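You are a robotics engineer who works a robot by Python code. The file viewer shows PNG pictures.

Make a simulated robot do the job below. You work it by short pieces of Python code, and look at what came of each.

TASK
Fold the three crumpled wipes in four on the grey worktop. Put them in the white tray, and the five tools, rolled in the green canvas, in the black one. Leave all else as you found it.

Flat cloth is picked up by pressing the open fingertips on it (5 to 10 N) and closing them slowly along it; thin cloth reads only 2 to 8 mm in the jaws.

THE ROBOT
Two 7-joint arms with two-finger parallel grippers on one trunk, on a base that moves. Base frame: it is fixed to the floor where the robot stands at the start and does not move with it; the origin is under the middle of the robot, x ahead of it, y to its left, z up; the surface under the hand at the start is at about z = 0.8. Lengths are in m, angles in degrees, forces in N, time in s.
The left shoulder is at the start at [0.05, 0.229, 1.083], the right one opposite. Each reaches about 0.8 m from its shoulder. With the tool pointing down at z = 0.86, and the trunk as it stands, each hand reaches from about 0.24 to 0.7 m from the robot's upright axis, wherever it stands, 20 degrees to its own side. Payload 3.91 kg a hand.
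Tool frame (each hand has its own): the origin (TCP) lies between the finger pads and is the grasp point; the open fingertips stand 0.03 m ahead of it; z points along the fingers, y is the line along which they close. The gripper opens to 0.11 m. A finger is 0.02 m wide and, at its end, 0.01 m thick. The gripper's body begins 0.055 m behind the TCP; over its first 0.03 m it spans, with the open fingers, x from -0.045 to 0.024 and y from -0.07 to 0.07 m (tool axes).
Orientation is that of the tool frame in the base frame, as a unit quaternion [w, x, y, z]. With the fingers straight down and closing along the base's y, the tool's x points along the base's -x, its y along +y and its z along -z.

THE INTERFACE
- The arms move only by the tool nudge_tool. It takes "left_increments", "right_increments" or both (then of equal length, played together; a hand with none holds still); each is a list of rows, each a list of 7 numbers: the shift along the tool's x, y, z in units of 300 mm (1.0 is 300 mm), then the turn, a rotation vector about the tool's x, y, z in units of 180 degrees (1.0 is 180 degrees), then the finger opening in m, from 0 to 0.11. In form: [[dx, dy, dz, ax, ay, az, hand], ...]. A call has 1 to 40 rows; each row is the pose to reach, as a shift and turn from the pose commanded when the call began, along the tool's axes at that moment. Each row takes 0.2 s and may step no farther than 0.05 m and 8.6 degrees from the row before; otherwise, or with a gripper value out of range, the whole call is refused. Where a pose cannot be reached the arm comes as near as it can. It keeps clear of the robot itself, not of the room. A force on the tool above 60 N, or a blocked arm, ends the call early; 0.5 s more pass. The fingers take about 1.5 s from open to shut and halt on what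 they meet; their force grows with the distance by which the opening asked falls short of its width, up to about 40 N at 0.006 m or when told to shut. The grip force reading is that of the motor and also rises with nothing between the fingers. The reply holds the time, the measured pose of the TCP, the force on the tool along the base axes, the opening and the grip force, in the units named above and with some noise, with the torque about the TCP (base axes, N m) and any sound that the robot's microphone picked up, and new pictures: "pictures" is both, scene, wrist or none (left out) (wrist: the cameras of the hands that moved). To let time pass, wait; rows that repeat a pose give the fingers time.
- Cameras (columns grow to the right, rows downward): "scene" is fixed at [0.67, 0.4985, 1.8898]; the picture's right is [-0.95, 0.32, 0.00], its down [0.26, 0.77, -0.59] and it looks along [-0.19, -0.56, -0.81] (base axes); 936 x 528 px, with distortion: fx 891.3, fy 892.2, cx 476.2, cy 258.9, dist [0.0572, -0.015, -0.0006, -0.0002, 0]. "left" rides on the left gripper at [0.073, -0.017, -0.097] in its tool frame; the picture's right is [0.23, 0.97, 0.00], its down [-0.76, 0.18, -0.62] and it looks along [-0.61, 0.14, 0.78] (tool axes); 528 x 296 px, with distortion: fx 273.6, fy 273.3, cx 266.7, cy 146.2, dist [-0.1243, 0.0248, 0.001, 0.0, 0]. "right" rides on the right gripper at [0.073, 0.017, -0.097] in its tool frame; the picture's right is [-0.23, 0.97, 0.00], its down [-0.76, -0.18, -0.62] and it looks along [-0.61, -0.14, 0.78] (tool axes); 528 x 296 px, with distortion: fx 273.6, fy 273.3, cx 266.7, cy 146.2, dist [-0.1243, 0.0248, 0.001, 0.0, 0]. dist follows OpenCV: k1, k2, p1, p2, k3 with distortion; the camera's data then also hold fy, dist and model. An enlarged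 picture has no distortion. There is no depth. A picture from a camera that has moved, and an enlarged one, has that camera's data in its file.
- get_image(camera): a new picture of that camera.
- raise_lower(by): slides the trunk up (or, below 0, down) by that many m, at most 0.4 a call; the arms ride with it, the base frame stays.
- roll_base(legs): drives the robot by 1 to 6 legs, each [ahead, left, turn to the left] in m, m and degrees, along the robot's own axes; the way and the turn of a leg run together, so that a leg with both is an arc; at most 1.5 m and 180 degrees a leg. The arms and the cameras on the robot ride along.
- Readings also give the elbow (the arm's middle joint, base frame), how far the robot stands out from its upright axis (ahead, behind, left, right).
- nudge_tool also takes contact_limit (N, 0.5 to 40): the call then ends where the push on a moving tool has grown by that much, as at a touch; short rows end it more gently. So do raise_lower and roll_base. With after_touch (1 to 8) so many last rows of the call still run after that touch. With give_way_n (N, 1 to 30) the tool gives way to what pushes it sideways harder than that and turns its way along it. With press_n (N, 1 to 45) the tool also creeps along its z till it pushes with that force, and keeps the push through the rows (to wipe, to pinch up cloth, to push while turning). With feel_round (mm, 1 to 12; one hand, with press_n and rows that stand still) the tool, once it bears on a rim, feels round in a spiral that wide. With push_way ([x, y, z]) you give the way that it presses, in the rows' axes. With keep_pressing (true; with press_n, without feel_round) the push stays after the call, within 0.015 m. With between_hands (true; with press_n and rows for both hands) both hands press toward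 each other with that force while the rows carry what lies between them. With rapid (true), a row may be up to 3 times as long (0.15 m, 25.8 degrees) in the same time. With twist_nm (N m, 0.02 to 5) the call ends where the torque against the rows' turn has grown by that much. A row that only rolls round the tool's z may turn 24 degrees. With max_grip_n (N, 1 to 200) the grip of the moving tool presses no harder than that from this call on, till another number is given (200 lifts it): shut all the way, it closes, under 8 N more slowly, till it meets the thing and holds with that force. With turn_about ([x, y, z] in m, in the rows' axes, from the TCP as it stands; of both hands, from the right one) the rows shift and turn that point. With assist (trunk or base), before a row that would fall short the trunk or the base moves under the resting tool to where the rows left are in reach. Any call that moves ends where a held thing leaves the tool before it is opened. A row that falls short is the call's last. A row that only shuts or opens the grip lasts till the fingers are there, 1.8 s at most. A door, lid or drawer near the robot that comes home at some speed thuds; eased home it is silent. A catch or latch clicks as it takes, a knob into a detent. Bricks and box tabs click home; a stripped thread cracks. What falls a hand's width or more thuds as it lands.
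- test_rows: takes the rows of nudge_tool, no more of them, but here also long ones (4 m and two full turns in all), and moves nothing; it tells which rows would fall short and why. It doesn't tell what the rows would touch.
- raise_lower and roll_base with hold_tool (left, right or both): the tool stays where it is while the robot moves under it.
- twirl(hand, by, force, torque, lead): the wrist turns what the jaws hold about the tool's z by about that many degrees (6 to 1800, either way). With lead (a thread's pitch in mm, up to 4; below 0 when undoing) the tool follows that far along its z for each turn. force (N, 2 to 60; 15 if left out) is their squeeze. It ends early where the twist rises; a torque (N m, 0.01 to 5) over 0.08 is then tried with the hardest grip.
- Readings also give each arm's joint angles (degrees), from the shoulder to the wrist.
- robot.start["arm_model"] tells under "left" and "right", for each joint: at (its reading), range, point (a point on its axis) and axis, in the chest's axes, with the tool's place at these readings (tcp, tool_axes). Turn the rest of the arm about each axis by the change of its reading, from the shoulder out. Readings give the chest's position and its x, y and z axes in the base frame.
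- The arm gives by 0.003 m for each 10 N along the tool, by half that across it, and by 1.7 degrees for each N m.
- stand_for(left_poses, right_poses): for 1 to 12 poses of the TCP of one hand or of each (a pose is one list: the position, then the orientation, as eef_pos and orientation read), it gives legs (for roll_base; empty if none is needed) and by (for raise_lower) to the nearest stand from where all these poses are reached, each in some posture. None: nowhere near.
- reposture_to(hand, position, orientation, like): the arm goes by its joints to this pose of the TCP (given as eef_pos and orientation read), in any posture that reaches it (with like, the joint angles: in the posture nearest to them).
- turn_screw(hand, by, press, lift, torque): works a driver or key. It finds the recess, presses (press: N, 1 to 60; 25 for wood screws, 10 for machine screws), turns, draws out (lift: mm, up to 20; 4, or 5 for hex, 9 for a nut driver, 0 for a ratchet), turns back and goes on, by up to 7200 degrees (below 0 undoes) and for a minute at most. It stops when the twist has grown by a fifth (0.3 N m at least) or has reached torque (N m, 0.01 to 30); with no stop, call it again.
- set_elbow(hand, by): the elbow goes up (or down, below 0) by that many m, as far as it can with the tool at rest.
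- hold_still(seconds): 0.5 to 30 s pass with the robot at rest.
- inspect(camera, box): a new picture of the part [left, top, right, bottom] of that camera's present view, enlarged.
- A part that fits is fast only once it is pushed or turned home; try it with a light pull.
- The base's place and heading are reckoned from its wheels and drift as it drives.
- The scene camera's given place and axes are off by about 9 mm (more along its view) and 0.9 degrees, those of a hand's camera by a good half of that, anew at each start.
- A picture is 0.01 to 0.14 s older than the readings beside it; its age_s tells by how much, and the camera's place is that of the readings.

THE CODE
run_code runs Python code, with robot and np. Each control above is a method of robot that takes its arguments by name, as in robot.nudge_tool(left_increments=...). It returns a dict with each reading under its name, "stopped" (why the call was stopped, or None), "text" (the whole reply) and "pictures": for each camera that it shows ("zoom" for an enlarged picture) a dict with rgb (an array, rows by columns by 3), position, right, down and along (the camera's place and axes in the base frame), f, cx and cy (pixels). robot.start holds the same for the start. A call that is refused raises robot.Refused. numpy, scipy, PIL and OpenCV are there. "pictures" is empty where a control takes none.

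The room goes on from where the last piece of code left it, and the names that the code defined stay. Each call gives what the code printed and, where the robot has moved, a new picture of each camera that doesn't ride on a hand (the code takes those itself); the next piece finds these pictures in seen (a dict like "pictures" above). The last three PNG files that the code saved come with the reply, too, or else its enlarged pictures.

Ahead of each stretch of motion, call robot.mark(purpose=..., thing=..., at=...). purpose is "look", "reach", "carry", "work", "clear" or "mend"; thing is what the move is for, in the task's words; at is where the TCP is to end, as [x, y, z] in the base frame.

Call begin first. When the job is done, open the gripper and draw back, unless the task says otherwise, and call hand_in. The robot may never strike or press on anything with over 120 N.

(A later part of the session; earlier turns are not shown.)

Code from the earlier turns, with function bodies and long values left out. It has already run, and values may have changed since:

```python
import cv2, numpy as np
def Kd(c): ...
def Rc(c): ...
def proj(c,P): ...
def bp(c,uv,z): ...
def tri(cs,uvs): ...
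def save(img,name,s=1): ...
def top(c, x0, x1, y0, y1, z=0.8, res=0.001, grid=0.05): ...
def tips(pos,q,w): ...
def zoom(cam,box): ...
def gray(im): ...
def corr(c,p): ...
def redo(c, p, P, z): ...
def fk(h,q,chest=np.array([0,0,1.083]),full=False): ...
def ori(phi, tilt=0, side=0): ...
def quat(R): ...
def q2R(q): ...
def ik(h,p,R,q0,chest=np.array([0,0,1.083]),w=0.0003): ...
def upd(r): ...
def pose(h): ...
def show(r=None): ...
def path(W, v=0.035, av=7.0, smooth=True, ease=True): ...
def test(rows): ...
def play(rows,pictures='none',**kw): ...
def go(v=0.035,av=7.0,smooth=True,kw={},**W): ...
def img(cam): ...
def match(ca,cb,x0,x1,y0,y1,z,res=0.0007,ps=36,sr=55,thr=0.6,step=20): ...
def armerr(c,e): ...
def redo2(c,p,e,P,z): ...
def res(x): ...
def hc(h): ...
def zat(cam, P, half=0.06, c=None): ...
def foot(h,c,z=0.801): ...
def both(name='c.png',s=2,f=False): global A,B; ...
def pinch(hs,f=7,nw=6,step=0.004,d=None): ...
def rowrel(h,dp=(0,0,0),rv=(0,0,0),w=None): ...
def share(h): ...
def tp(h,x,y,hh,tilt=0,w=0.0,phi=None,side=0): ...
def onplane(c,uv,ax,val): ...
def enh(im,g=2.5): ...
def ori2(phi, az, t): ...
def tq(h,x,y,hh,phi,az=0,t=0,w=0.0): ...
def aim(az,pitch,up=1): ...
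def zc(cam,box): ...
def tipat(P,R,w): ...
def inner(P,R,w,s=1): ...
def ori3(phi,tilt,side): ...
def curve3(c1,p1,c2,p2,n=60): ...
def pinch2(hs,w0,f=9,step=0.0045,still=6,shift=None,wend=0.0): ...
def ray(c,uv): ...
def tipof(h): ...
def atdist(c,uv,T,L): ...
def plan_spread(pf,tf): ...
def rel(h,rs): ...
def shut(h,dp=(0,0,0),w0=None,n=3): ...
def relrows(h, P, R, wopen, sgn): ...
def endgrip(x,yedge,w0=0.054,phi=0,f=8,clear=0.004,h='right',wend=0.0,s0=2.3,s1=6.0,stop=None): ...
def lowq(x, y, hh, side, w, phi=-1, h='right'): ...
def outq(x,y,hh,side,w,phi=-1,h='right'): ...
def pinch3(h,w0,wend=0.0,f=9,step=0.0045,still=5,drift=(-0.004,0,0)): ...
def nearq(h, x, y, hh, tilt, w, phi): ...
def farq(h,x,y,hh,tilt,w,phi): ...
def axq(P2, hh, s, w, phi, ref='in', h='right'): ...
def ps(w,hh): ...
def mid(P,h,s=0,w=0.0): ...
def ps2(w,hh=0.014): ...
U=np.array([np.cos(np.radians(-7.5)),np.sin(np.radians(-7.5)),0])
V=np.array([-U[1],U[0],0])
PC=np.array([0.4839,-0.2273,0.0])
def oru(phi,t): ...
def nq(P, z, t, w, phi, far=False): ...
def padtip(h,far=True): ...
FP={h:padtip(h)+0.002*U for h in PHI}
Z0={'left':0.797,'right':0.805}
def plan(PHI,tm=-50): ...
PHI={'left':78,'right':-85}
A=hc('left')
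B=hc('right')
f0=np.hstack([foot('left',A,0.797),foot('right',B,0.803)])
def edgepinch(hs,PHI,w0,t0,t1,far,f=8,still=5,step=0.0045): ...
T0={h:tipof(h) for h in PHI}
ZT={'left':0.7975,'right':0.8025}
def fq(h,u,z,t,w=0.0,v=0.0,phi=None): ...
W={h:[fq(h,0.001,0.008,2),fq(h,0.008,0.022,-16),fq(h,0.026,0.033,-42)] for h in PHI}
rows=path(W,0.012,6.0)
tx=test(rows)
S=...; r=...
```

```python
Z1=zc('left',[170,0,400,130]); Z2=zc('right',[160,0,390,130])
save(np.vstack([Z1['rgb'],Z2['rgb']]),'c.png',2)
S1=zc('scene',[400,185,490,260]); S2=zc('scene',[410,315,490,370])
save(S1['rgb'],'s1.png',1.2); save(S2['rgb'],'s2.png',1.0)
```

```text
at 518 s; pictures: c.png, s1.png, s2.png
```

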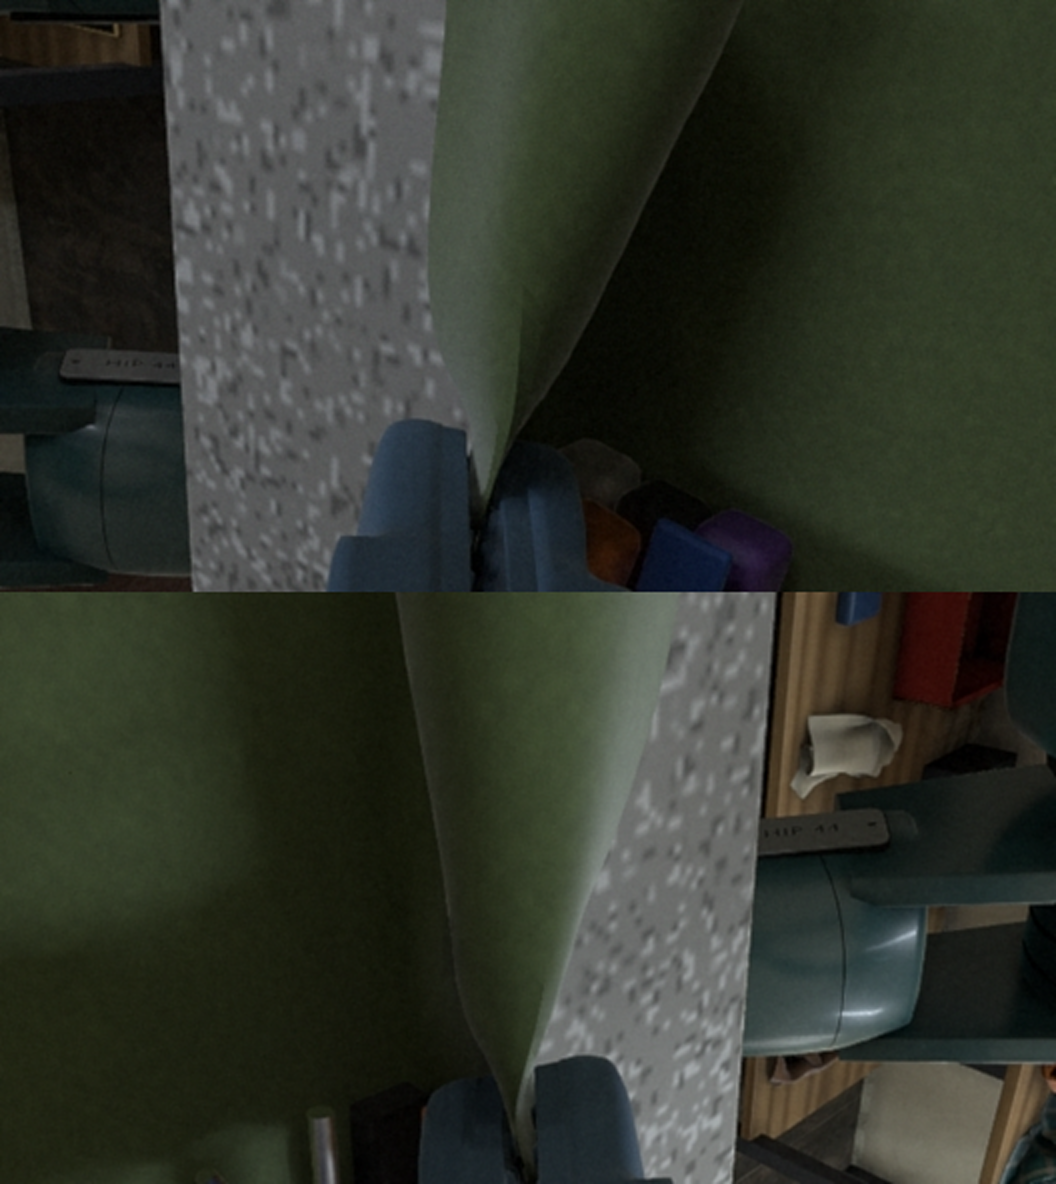

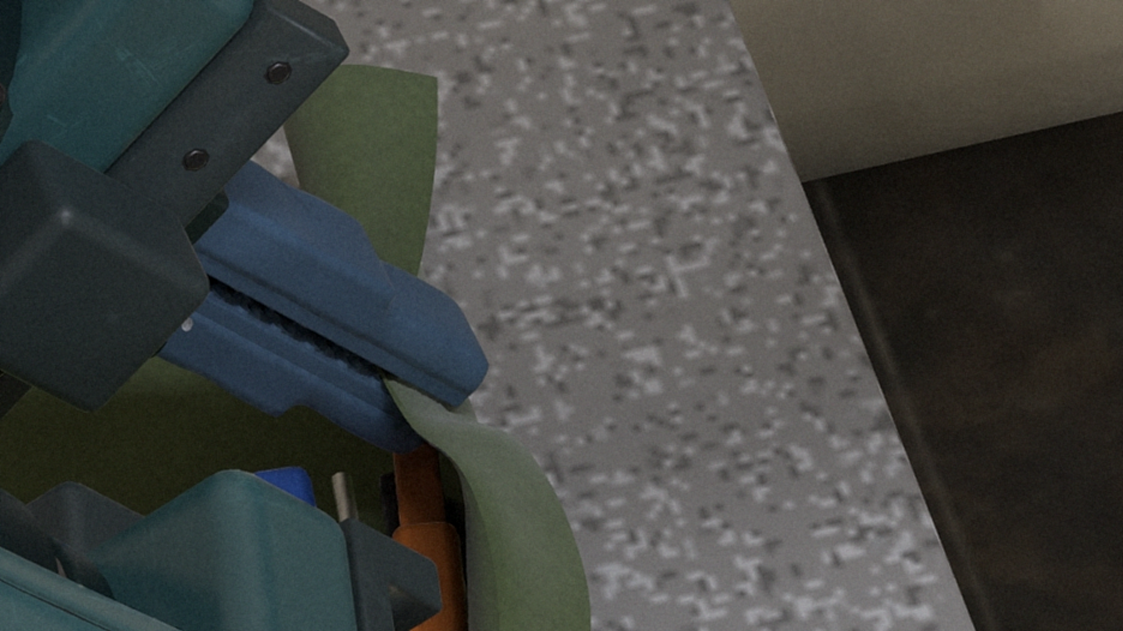

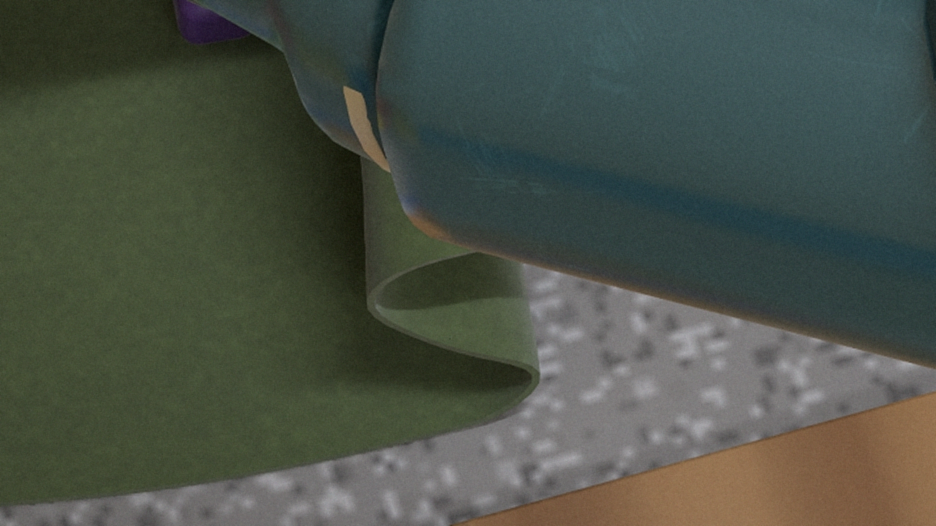

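```python
robot.mark(purpose='work',thing='green canvas, short flap over the tools',at=list(map(float,fq('left',0.052,0.033,-45)[0])))
W={h:[fq(h,0.040,0.035,-45),fq(h,0.052,0.033,-45)] for h in PHI}
rows=path(W,0.008,6.0); tx=test(rows); print(len(rows['left']),tx)
if 'every' in tx:
    r=play(rows); show(r)
    both('c.png',2)
    S=zc('scene',[300,190,560,400]); save(S['rgb'],'s.png',1.2)
```

```text
5 every row is in reach
TXT ["left joints allow a turn about the tool's z of: [290.0, -50.0]", "right joints allow a turn about the tool's z of: [60.0, -310.0]"]
left [ 0.521  -0.1754  0.8516] z [-0.7   0.09 -0.71] phi 79 w 0.0023 gf 39.9 F [-0.5, 0.5, 0.5] elb [0.432, -0.0053, 1.06] q [85.9, 3.7, -106.0, 47.9, -55.2, 111.6, 123.8]
right [ 0.502  -0.3067  0.8565] z [-0.7   0.09 -0.71] phi -89 w 0.0023 gf 39.9 F [-0.5, 0.4, 0.4] elb [0.4271, -0.5039, 1.1108] q [96.3, 10.5, -123.6, 62.4, -33.7, 95.6, 123.7]
t 519.2 base [0.0719, -0.2358, -0.3] out [0.64, 0.3, 0.3, 0.34] chest [0.0714, -0.2332, 1.0878]
at 519 s; pictures: scene, c.png, s.png
```

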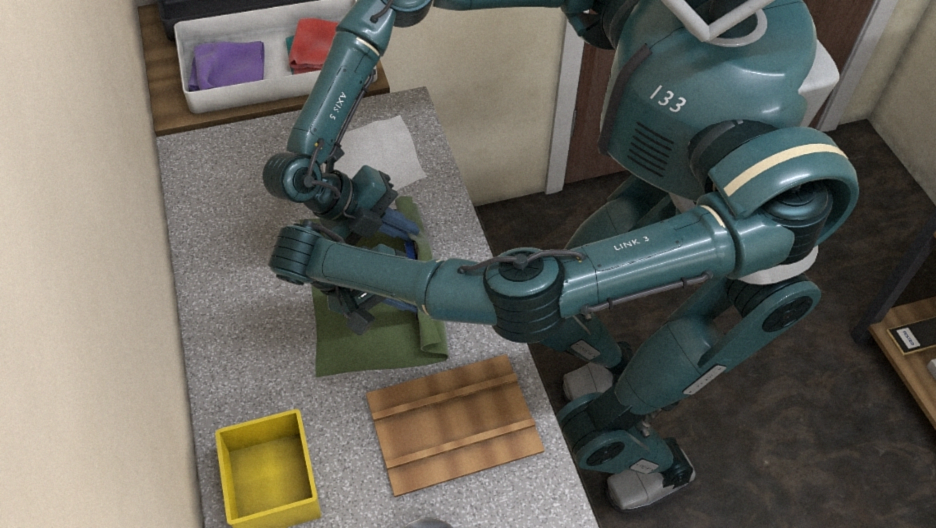

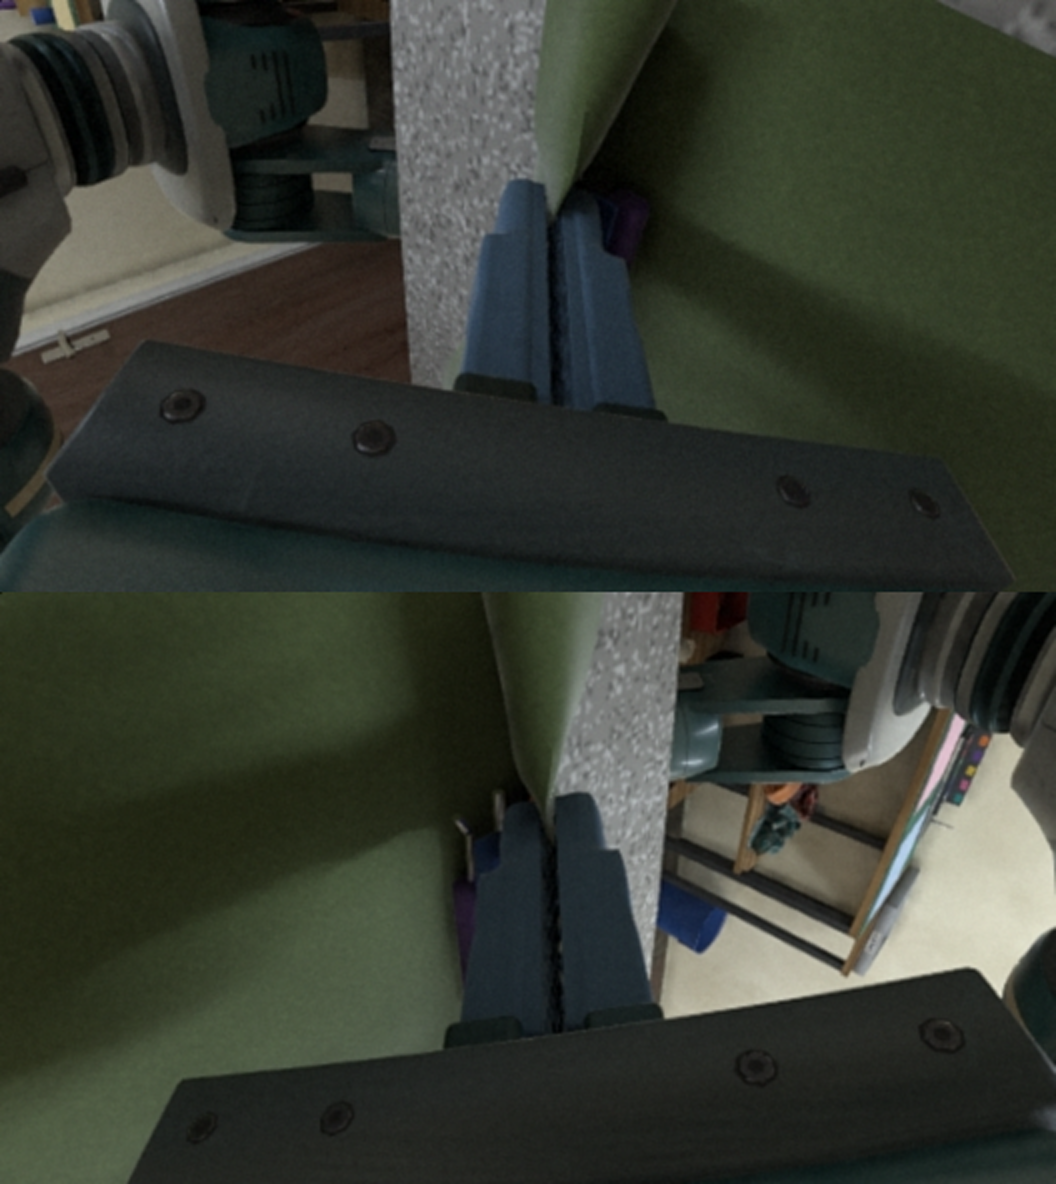

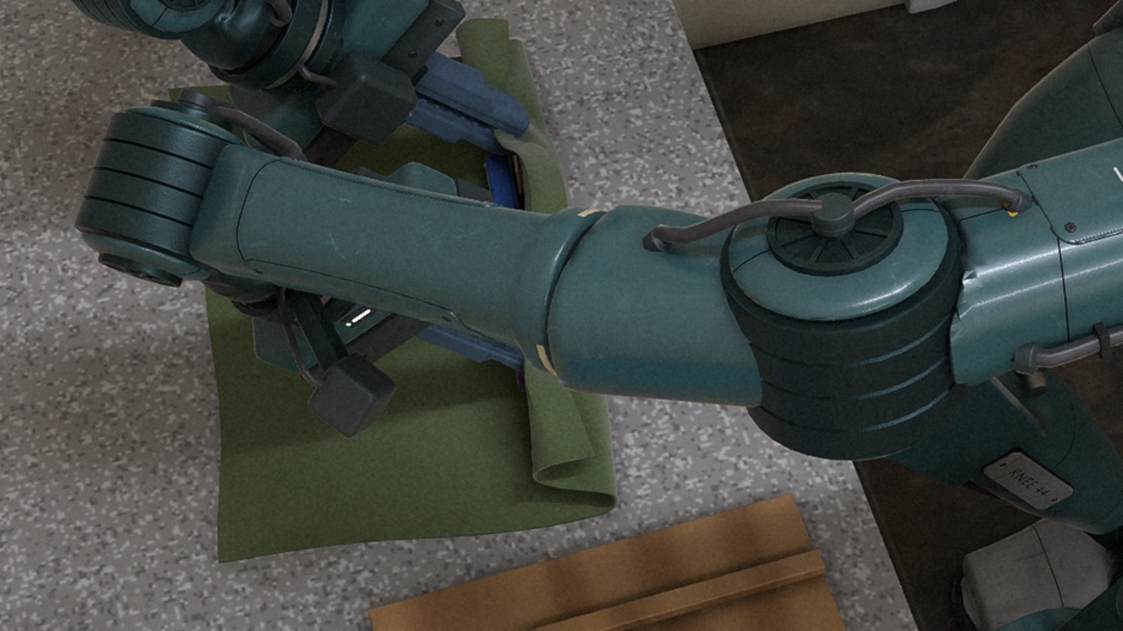

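```python
def fq2(h,u,z,t,w,far=True,v=0.0):
    P=T0[h]+u*U+v*V; return nq(P,ZT[h]+z,t,w,PHI[h],far)
for h in PHI:
    d_=padtip(h,True)-T0[h]; print(h,d_@U,d_@V,padtip(h,True)[2]-ZT[h])
robot.mark(purpose='work',thing='green canvas, short flap over the tools',at=list(map(float,fq2('left',0.054,0.031,-40,0.024)[0])))
W={h:[fq2(h,0.054,0.031,-40,0.024)] for h in PHI}
rows=path(W,0.005,6.0); tx=test(rows); print(len(rows['left']),tx)
if 'every' in tx:
    r=play(rows); show(r)
    both('c.png',2)
    S=zc('scene',[300,190,560,400]); save(S['rgb'],'s.png',1.2)
```

```text
left 0.05336070765560026 -0.0010050241541060098 0.03207045171334899
right 0.05248796317683448 0.0009835547277349912 0.03200474964812794
4 every row is in reach
TXT ["left joints allow a turn about the tool's z of: [300.0, -60.0]", "right joints allow a turn about the tool's z of: [60.0, -310.0]"]
left [ 0.5115 -0.1714  0.8597] z [-0.64  0.08 -0.77] phi 79 w 0.0238 gf 0.3 F [0.2, 0.5, 0.4] elb [0.4311, 0.0251, 1.075] q [88.7, 9.2, -105.3, 60.0, -56.2, 105.7, 128.6]
right [ 0.4924 -0.3095  0.8637] z [-0.64  0.08 -0.77] phi -88 w 0.0241 gf 0.0 F [-0.3, 0.3, 0.5] elb [0.422, -0.522, 1.132] q [100.4, 13.9, -123.8, 71.7, -36.1, 89.1, 126.7]
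t 520.5 base [0.0719, -0.2358, -0.3] out [0.62, 0.3, 0.33, 0.36] chest [0.0713, -0.2332, 1.0877]
at 521 s; pictures: scene, c.png, s.png
```

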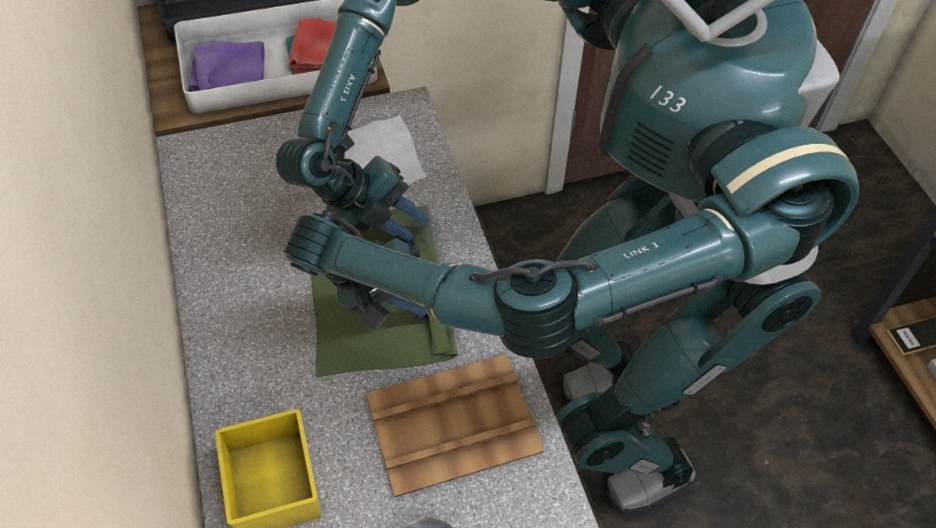

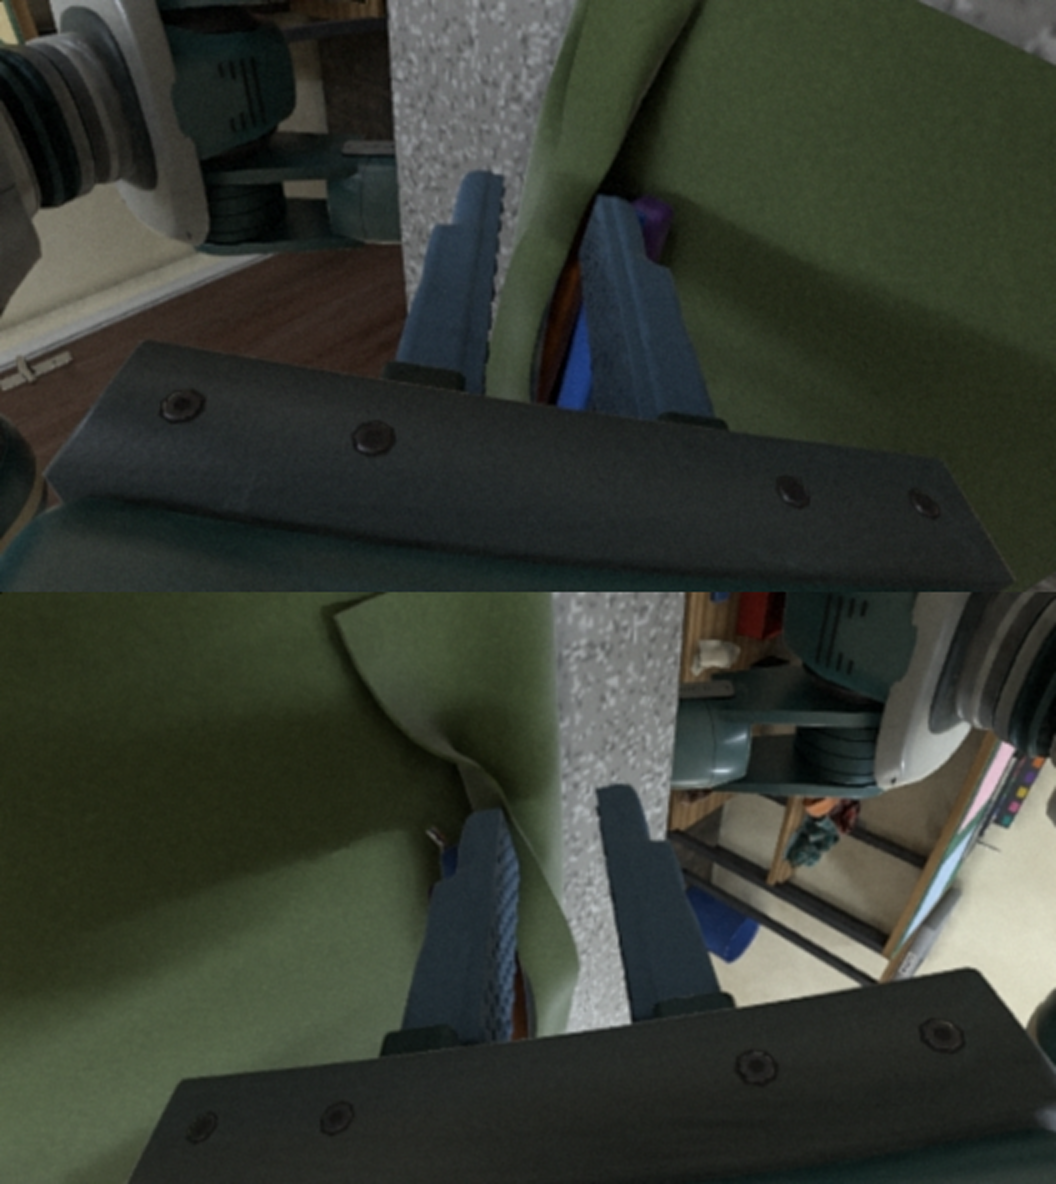

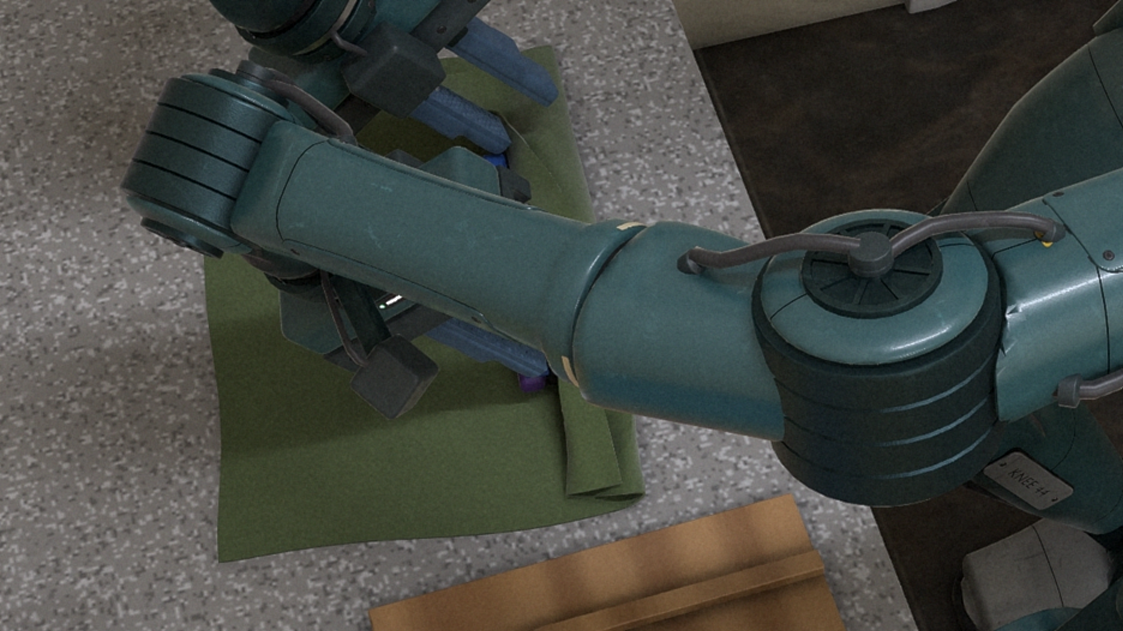

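```python
Z1=zc('left',[130,0,480,200]); Z2=zc('right',[100,0,480,215])
save(np.vstack([enh(Z1['rgb']),enh(Z2['rgb'])]),'c.png',2.2)
S1=zc('scene',[385,190,475,255]); S2=zc('scene',[405,310,485,370])
save(enh(S1['rgb']),'s1.png',1.2); save(enh(S2['rgb']),'s2.png',1.0)
```

```text
at 521 s; pictures: c.png, s1.png, s2.png
```

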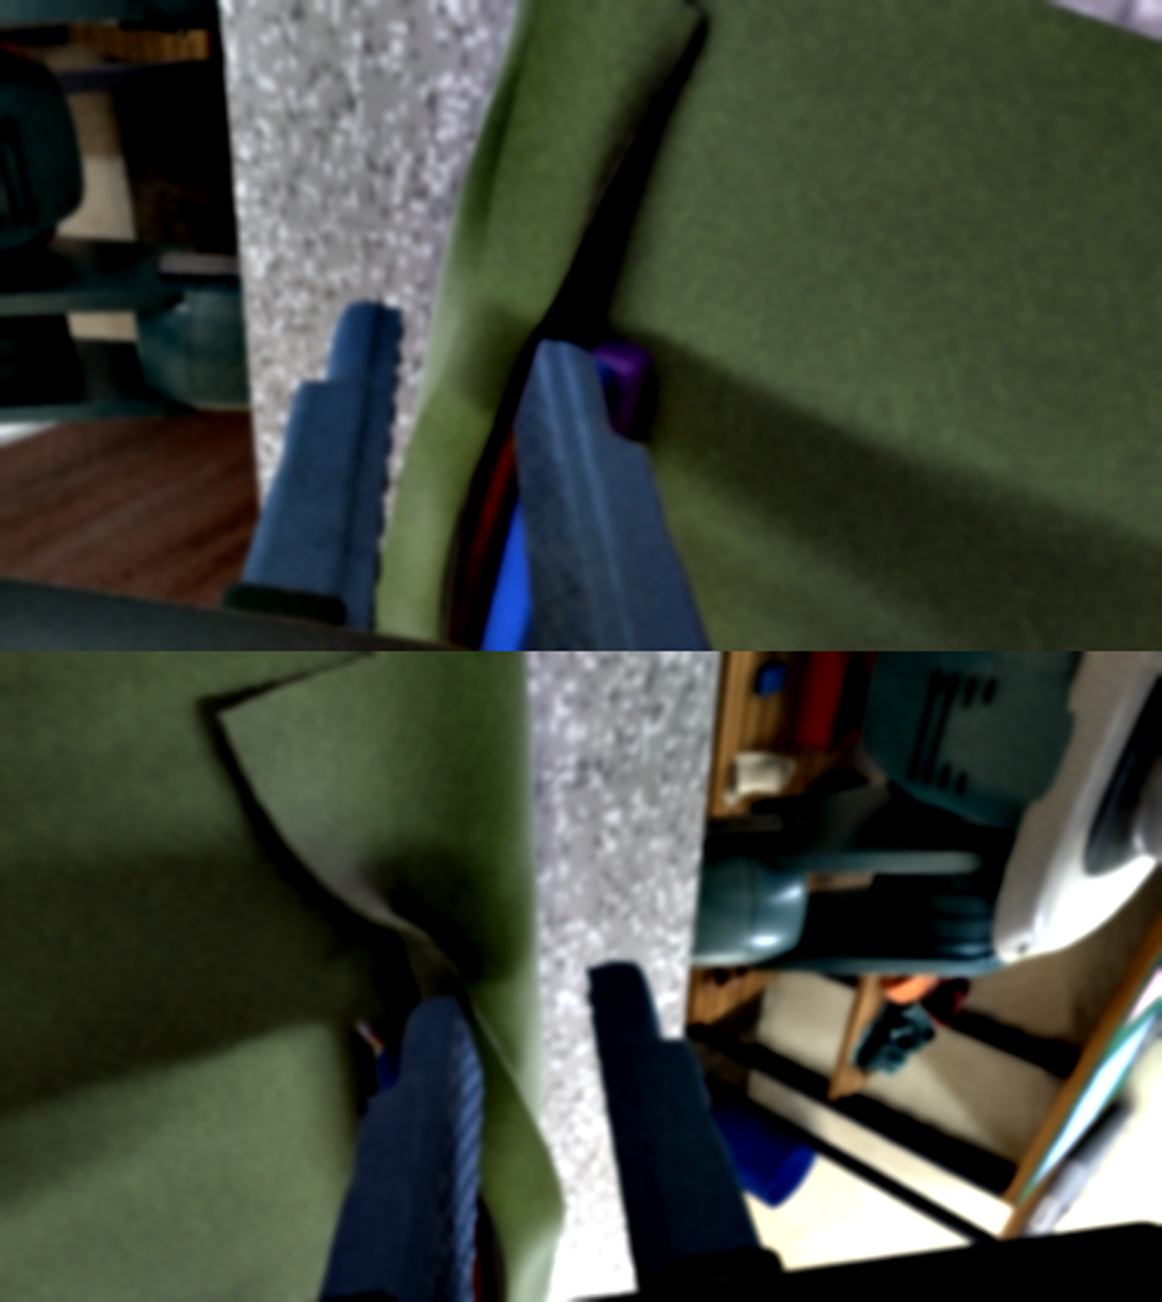

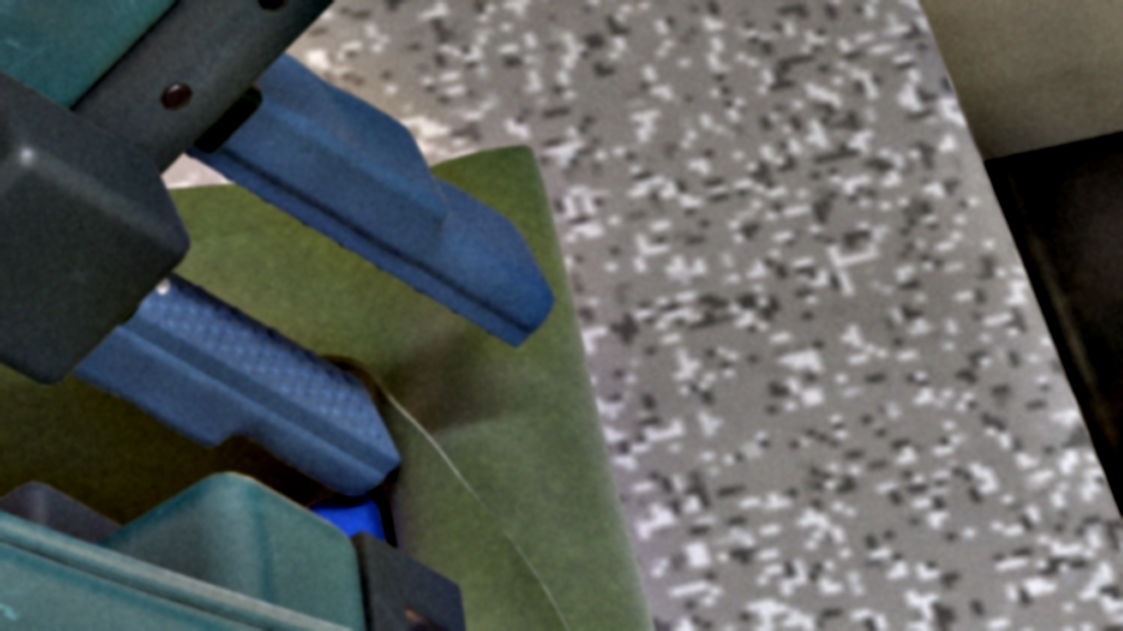

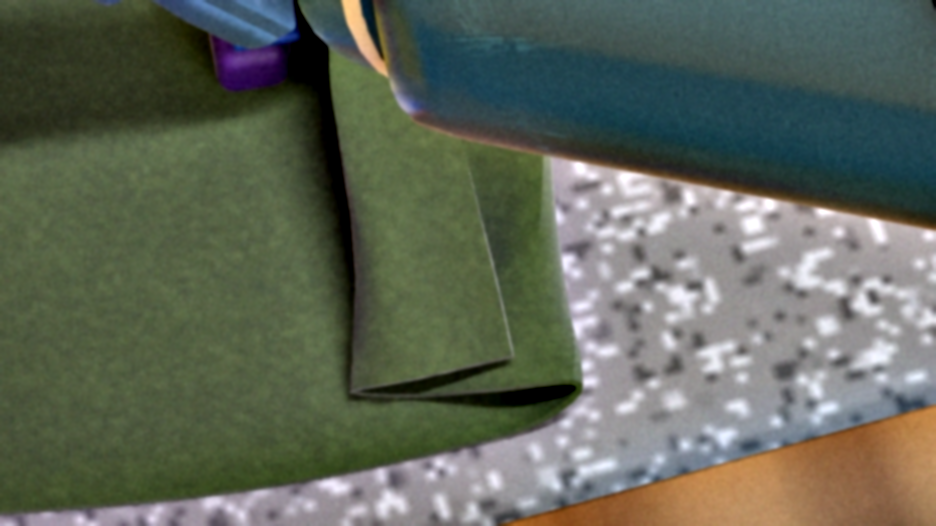

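```python
PHI={'left':80,'right':-90}
VS={'left':-0.013,'right':0.004}
def sq(h,u,z,t,w): return fq2(h,u,z,t,w,False,VS[h])
robot.mark(purpose='work',thing='green canvas, short flap over the tools',at=list(map(float,sq('left',0.05,0.026,0,0.07)[0])))
W={h:[sq(h,0.012,0.047,-18,0.052),sq(h,-0.001,0.036,-6,0.068),sq(h,0.003,0.0255,0,0.07),sq(h,0.022,0.0255,0,0.07),sq(h,0.046,0.026,0,0.07)] for h in PHI}
rows=path(W,0.011,6.5); tx=test(rows); print(len(rows['left']),tx)
if 'every' in tx:
    r=play(rows); show(r)
    both('c.png',2)
    S=zc('scene',[300,190,560,400]); save(S['rgb'],'s.png',1.2)
```

```text
12 every row is in reach
TXT ["left joints allow a turn about the tool's z of: [320.0, -20.0]", "right joints allow a turn about the tool's z of: [20.0, -330.0]"]
left [ 0.5264 -0.1903  0.8526] z [-0.  0. -1.] phi 80 w 0.0696 gf 0.1 F [-0.2, 0.3, 0.4] elb [0.4189, 0.0791, 1.1229] q [98.0, 19.3, -108.4, 93.4, -83.1, 74.0, 152.3]
right [ 0.5119 -0.2999  0.8587] z [-0.  0. -1.] phi -90 w 0.0696 gf 0.1 F [-0.1, 0.0, 0.4] elb [0.395, -0.518, 1.221] q [118.4, 12.7, -133.6, 99.2, -62.1, 53.0, 155.8]
t 523.3 base [0.0719, -0.2358, -0.3] out [0.52, 0.3, 0.38, 0.35] chest [0.0715, -0.2333, 1.0877]
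at 524 s; pictures: scene, c.png, s.png
```

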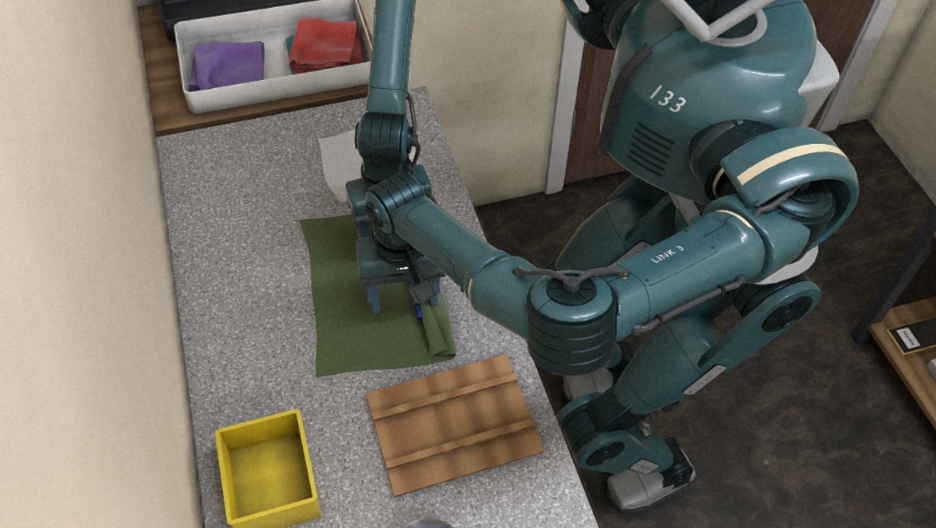

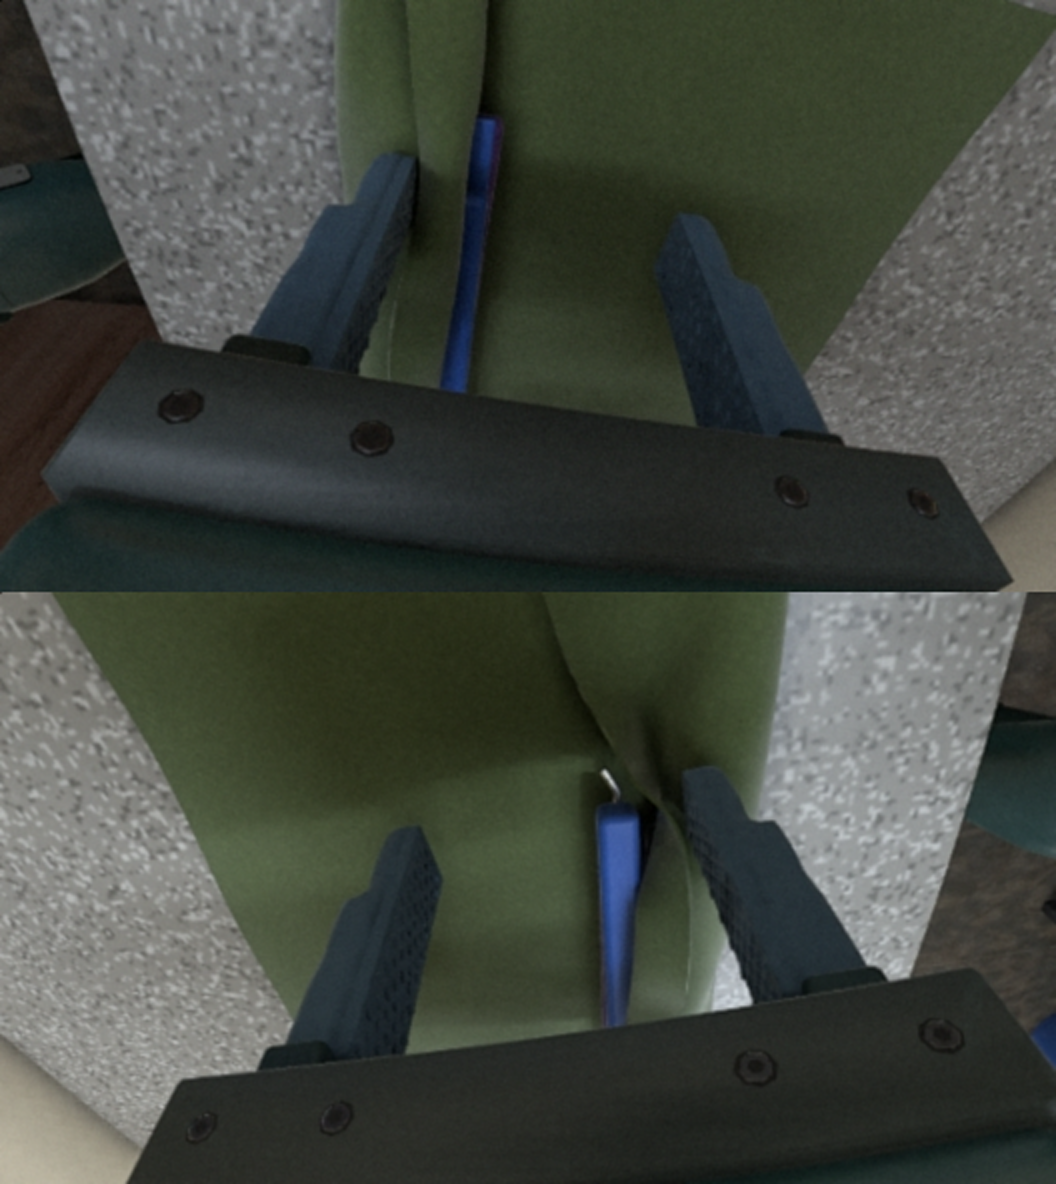

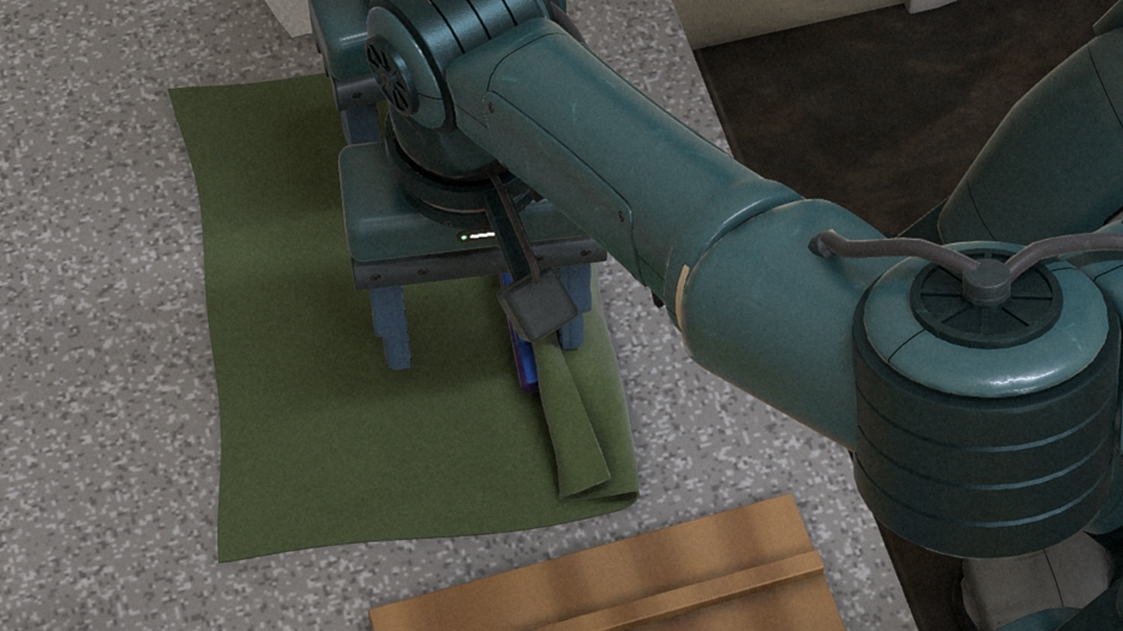

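```python
robot.mark(purpose='work',thing='green canvas, short flap over the tools',at=list(map(float,sq('left',0.083,0.026,0,0.07)[0])))
W={h:[sq(h,0.083,0.0255 if h=='left' else 0.024,0,0.07)] for h in PHI}
rows=path(W,0.009,6.5); tx=test(rows); print(len(rows['left']),tx)
if 'every' in tx:
    r=play(rows); show(r)
    both('c.png',2)
    S=zc('scene',[300,190,560,400]); save(S['rgb'],'s.png',1.2)
```

```text
6 every row is in reach
TXT ["left joints allow a turn about the tool's z of: [310.0, -30.0]", "right joints allow a turn about the tool's z of: [30.0, -320.0]"]
left [ 0.5633 -0.1946  0.8536] z [-0.  0. -1.] phi 80 w 0.0696 gf 0.2 F [-0.3, 0.5, 0.4] elb [0.424, 0.0609, 1.1162] q [96.5, 16.0, -107.4, 83.1, -81.6, 75.5, 145.5]
right [ 0.5471 -0.3048  0.8569] z [ 0.01  0.   -1.  ] phi -90 w 0.0696 gf 0.1 F [-0.1, -0.2, 0.0] elb [0.4019, -0.516, 1.2061] q [115.3, 12.4, -133.1, 91.2, -61.0, 55.8, 149.8]
t 525.2 base [0.0719, -0.2358, -0.3] out [0.55, 0.3, 0.36, 0.35] chest [0.0713, -0.2332, 1.0877]
at 525 s; pictures: scene, c.png, s.png
```

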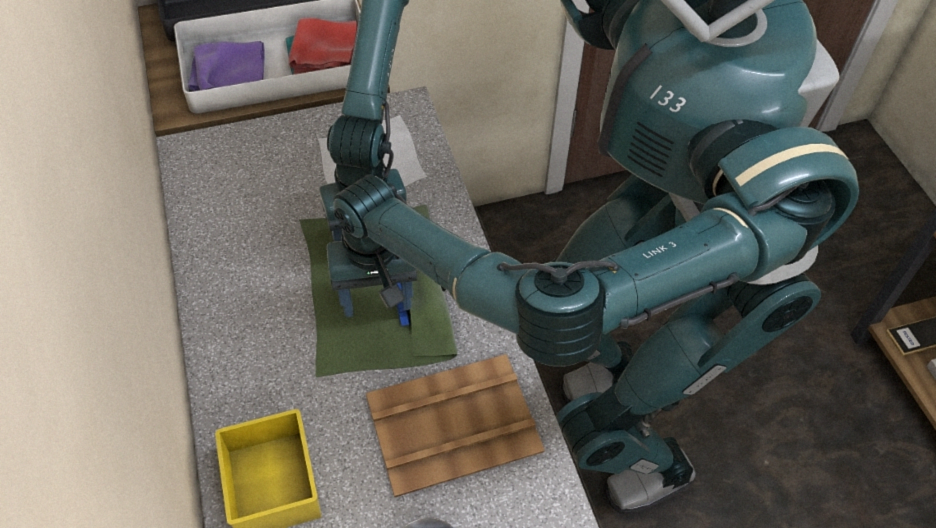

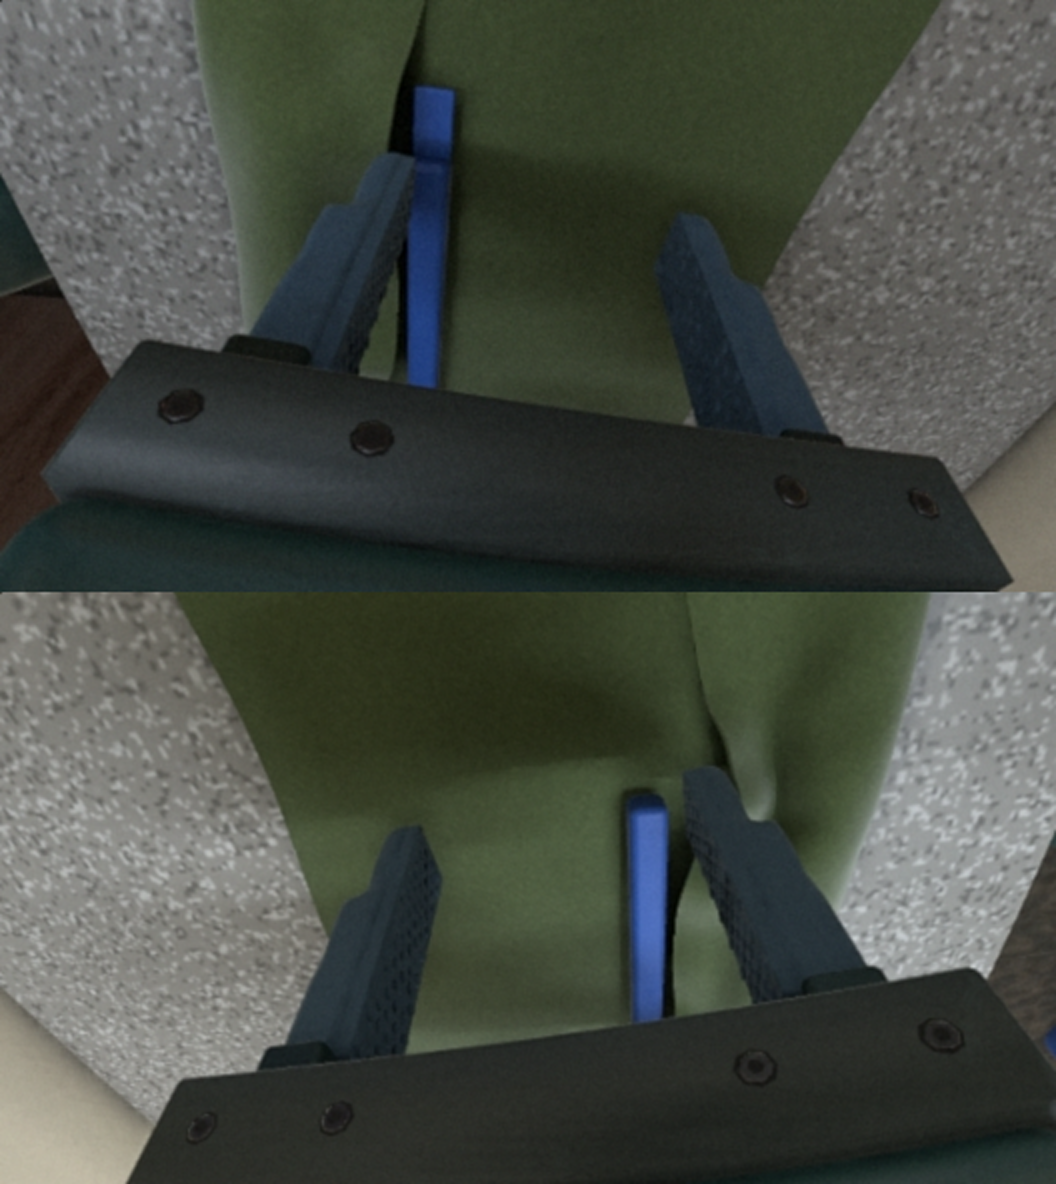

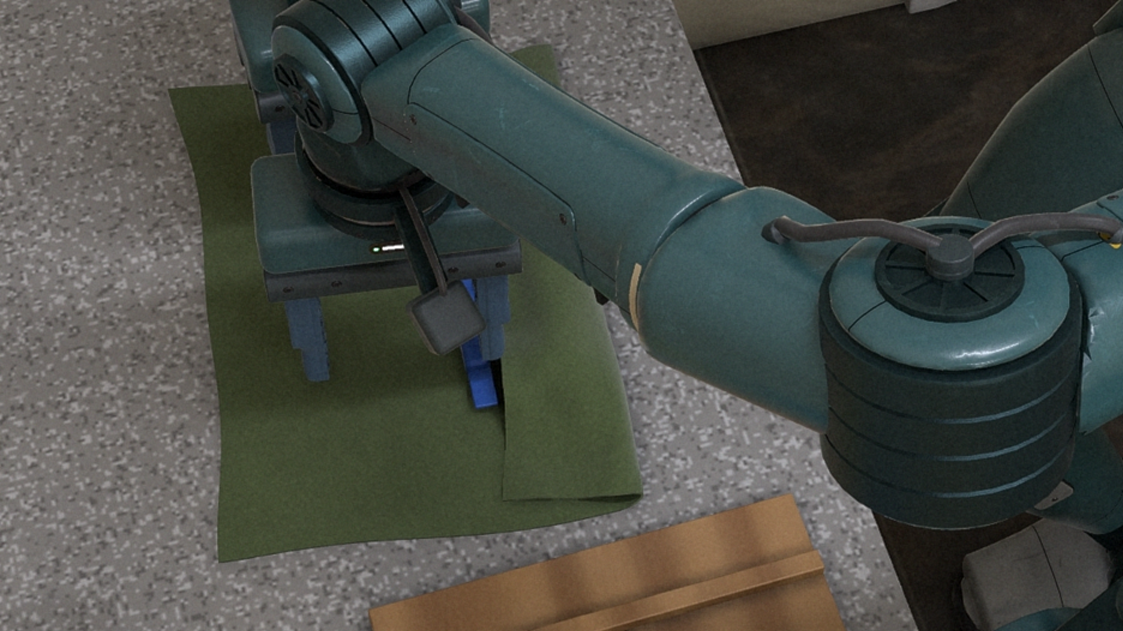

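```python
def uv_(P): 
    d_=np.array(P)-PC; return (round(float(d_@U),4),round(float(d_@V),4))
print('left cam')
for k,u,z in [('blue tip far',(454,88),0.804),('blue tip near',(415,87),0.804),('neck far',(449,162),0.808),('blue far mid',(438,385),0.808),('blue near mid',(408,385),0.808),('flap edge',(390,140),0.815),('flap edge',(398,330),0.819),('flap edge',(424,5),0.803),('fold',(195,5),0.803),('fold',(228,160),0.808),('fold',(241,290),0.81),('far edge',(938,3),0.798),('far edge',(830,175),0.798),('far edge',(767,283),0.798),('far edge',(688,415),0.798)]:
    print(k,uv_(bp(A,np.array([u])/2,z)[0]))
print('right cam')
for k,u,z in [('blue butt far',(628,800),0.812),('blue butt near',(665,800),0.812),('blue far',(633,1020),0.812),('blue near',(661,1020),0.812),('flap edge',(675,940),0.824),('flap edge',(672,1012),0.824),('flap edge',(688,595),0.807),('flap edge',(708,705),0.808),('fold',(928,595),0.807),('fold',(880,780),0.81),('fold',(838,905),0.812),('far edge',(178,593),0.803),('far edge',(245,720),0.803),('far edge',(290,820),0.803),('far edge',(325,925),0.803)]:
    print(k,uv_(bp(B,(np.array([u])-[0,592])/2,z)[0]))
for h in PHI: print(h,uv_(padtip(h,False)),uv_(padtip(h,True)),padtip(h)[2])
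Z1=zc('left',[90,0,330,200]); Z2=zc('right',[260,20,480,230])
save(np.hstack([cv2.resize(Z1['rgb'],(700,583)),cv2.resize(Z2['rgb'],(611,583))]),'c.png',1)
```

```text
left cam
blue tip far (0.0458, 0.0665)
blue tip near (0.0353, 0.065)
neck far (0.0469, 0.0464)
blue far mid (0.0508, -0.0487)
blue near mid (0.0391, -0.0511)
flap edge (0.0314, 0.0535)
flap edge (0.0364, -0.0113)
flap edge (0.036, 0.0863)
fold (-0.0241, 0.0782)
fold (-0.018, 0.0365)
fold (-0.02, -0.012)
far edge (0.1695, 0.1152)
far edge (0.1639, 0.0606)
far edge (0.1624, 0.0162)
far edge (0.1606, -0.0598)
right cam
blue butt far (0.0507, -0.0672)
blue butt near (0.0398, -0.0663)
blue far (0.0474, 0.0362)
blue near (0.0358, 0.0374)
flap edge (0.0364, -0.0205)
flap edge (0.0348, 0.0171)
flap edge (0.0351, -0.1216)
flap edge (0.0284, -0.093)
fold (-0.0276, -0.1194)
fold (-0.0261, -0.0674)
fold (-0.0236, -0.0198)
far edge (0.1658, -0.1369)
far edge (0.1607, -0.1002)
far edge (0.1591, -0.0651)
far edge (0.1628, -0.0186)
left (0.0396, 0.0442) (0.1092, 0.0414) 0.8235468139789313
right (0.0385, -0.0731) (0.1075, -0.064) 0.8271468873504443
at 525 s; pictures: c.png
```

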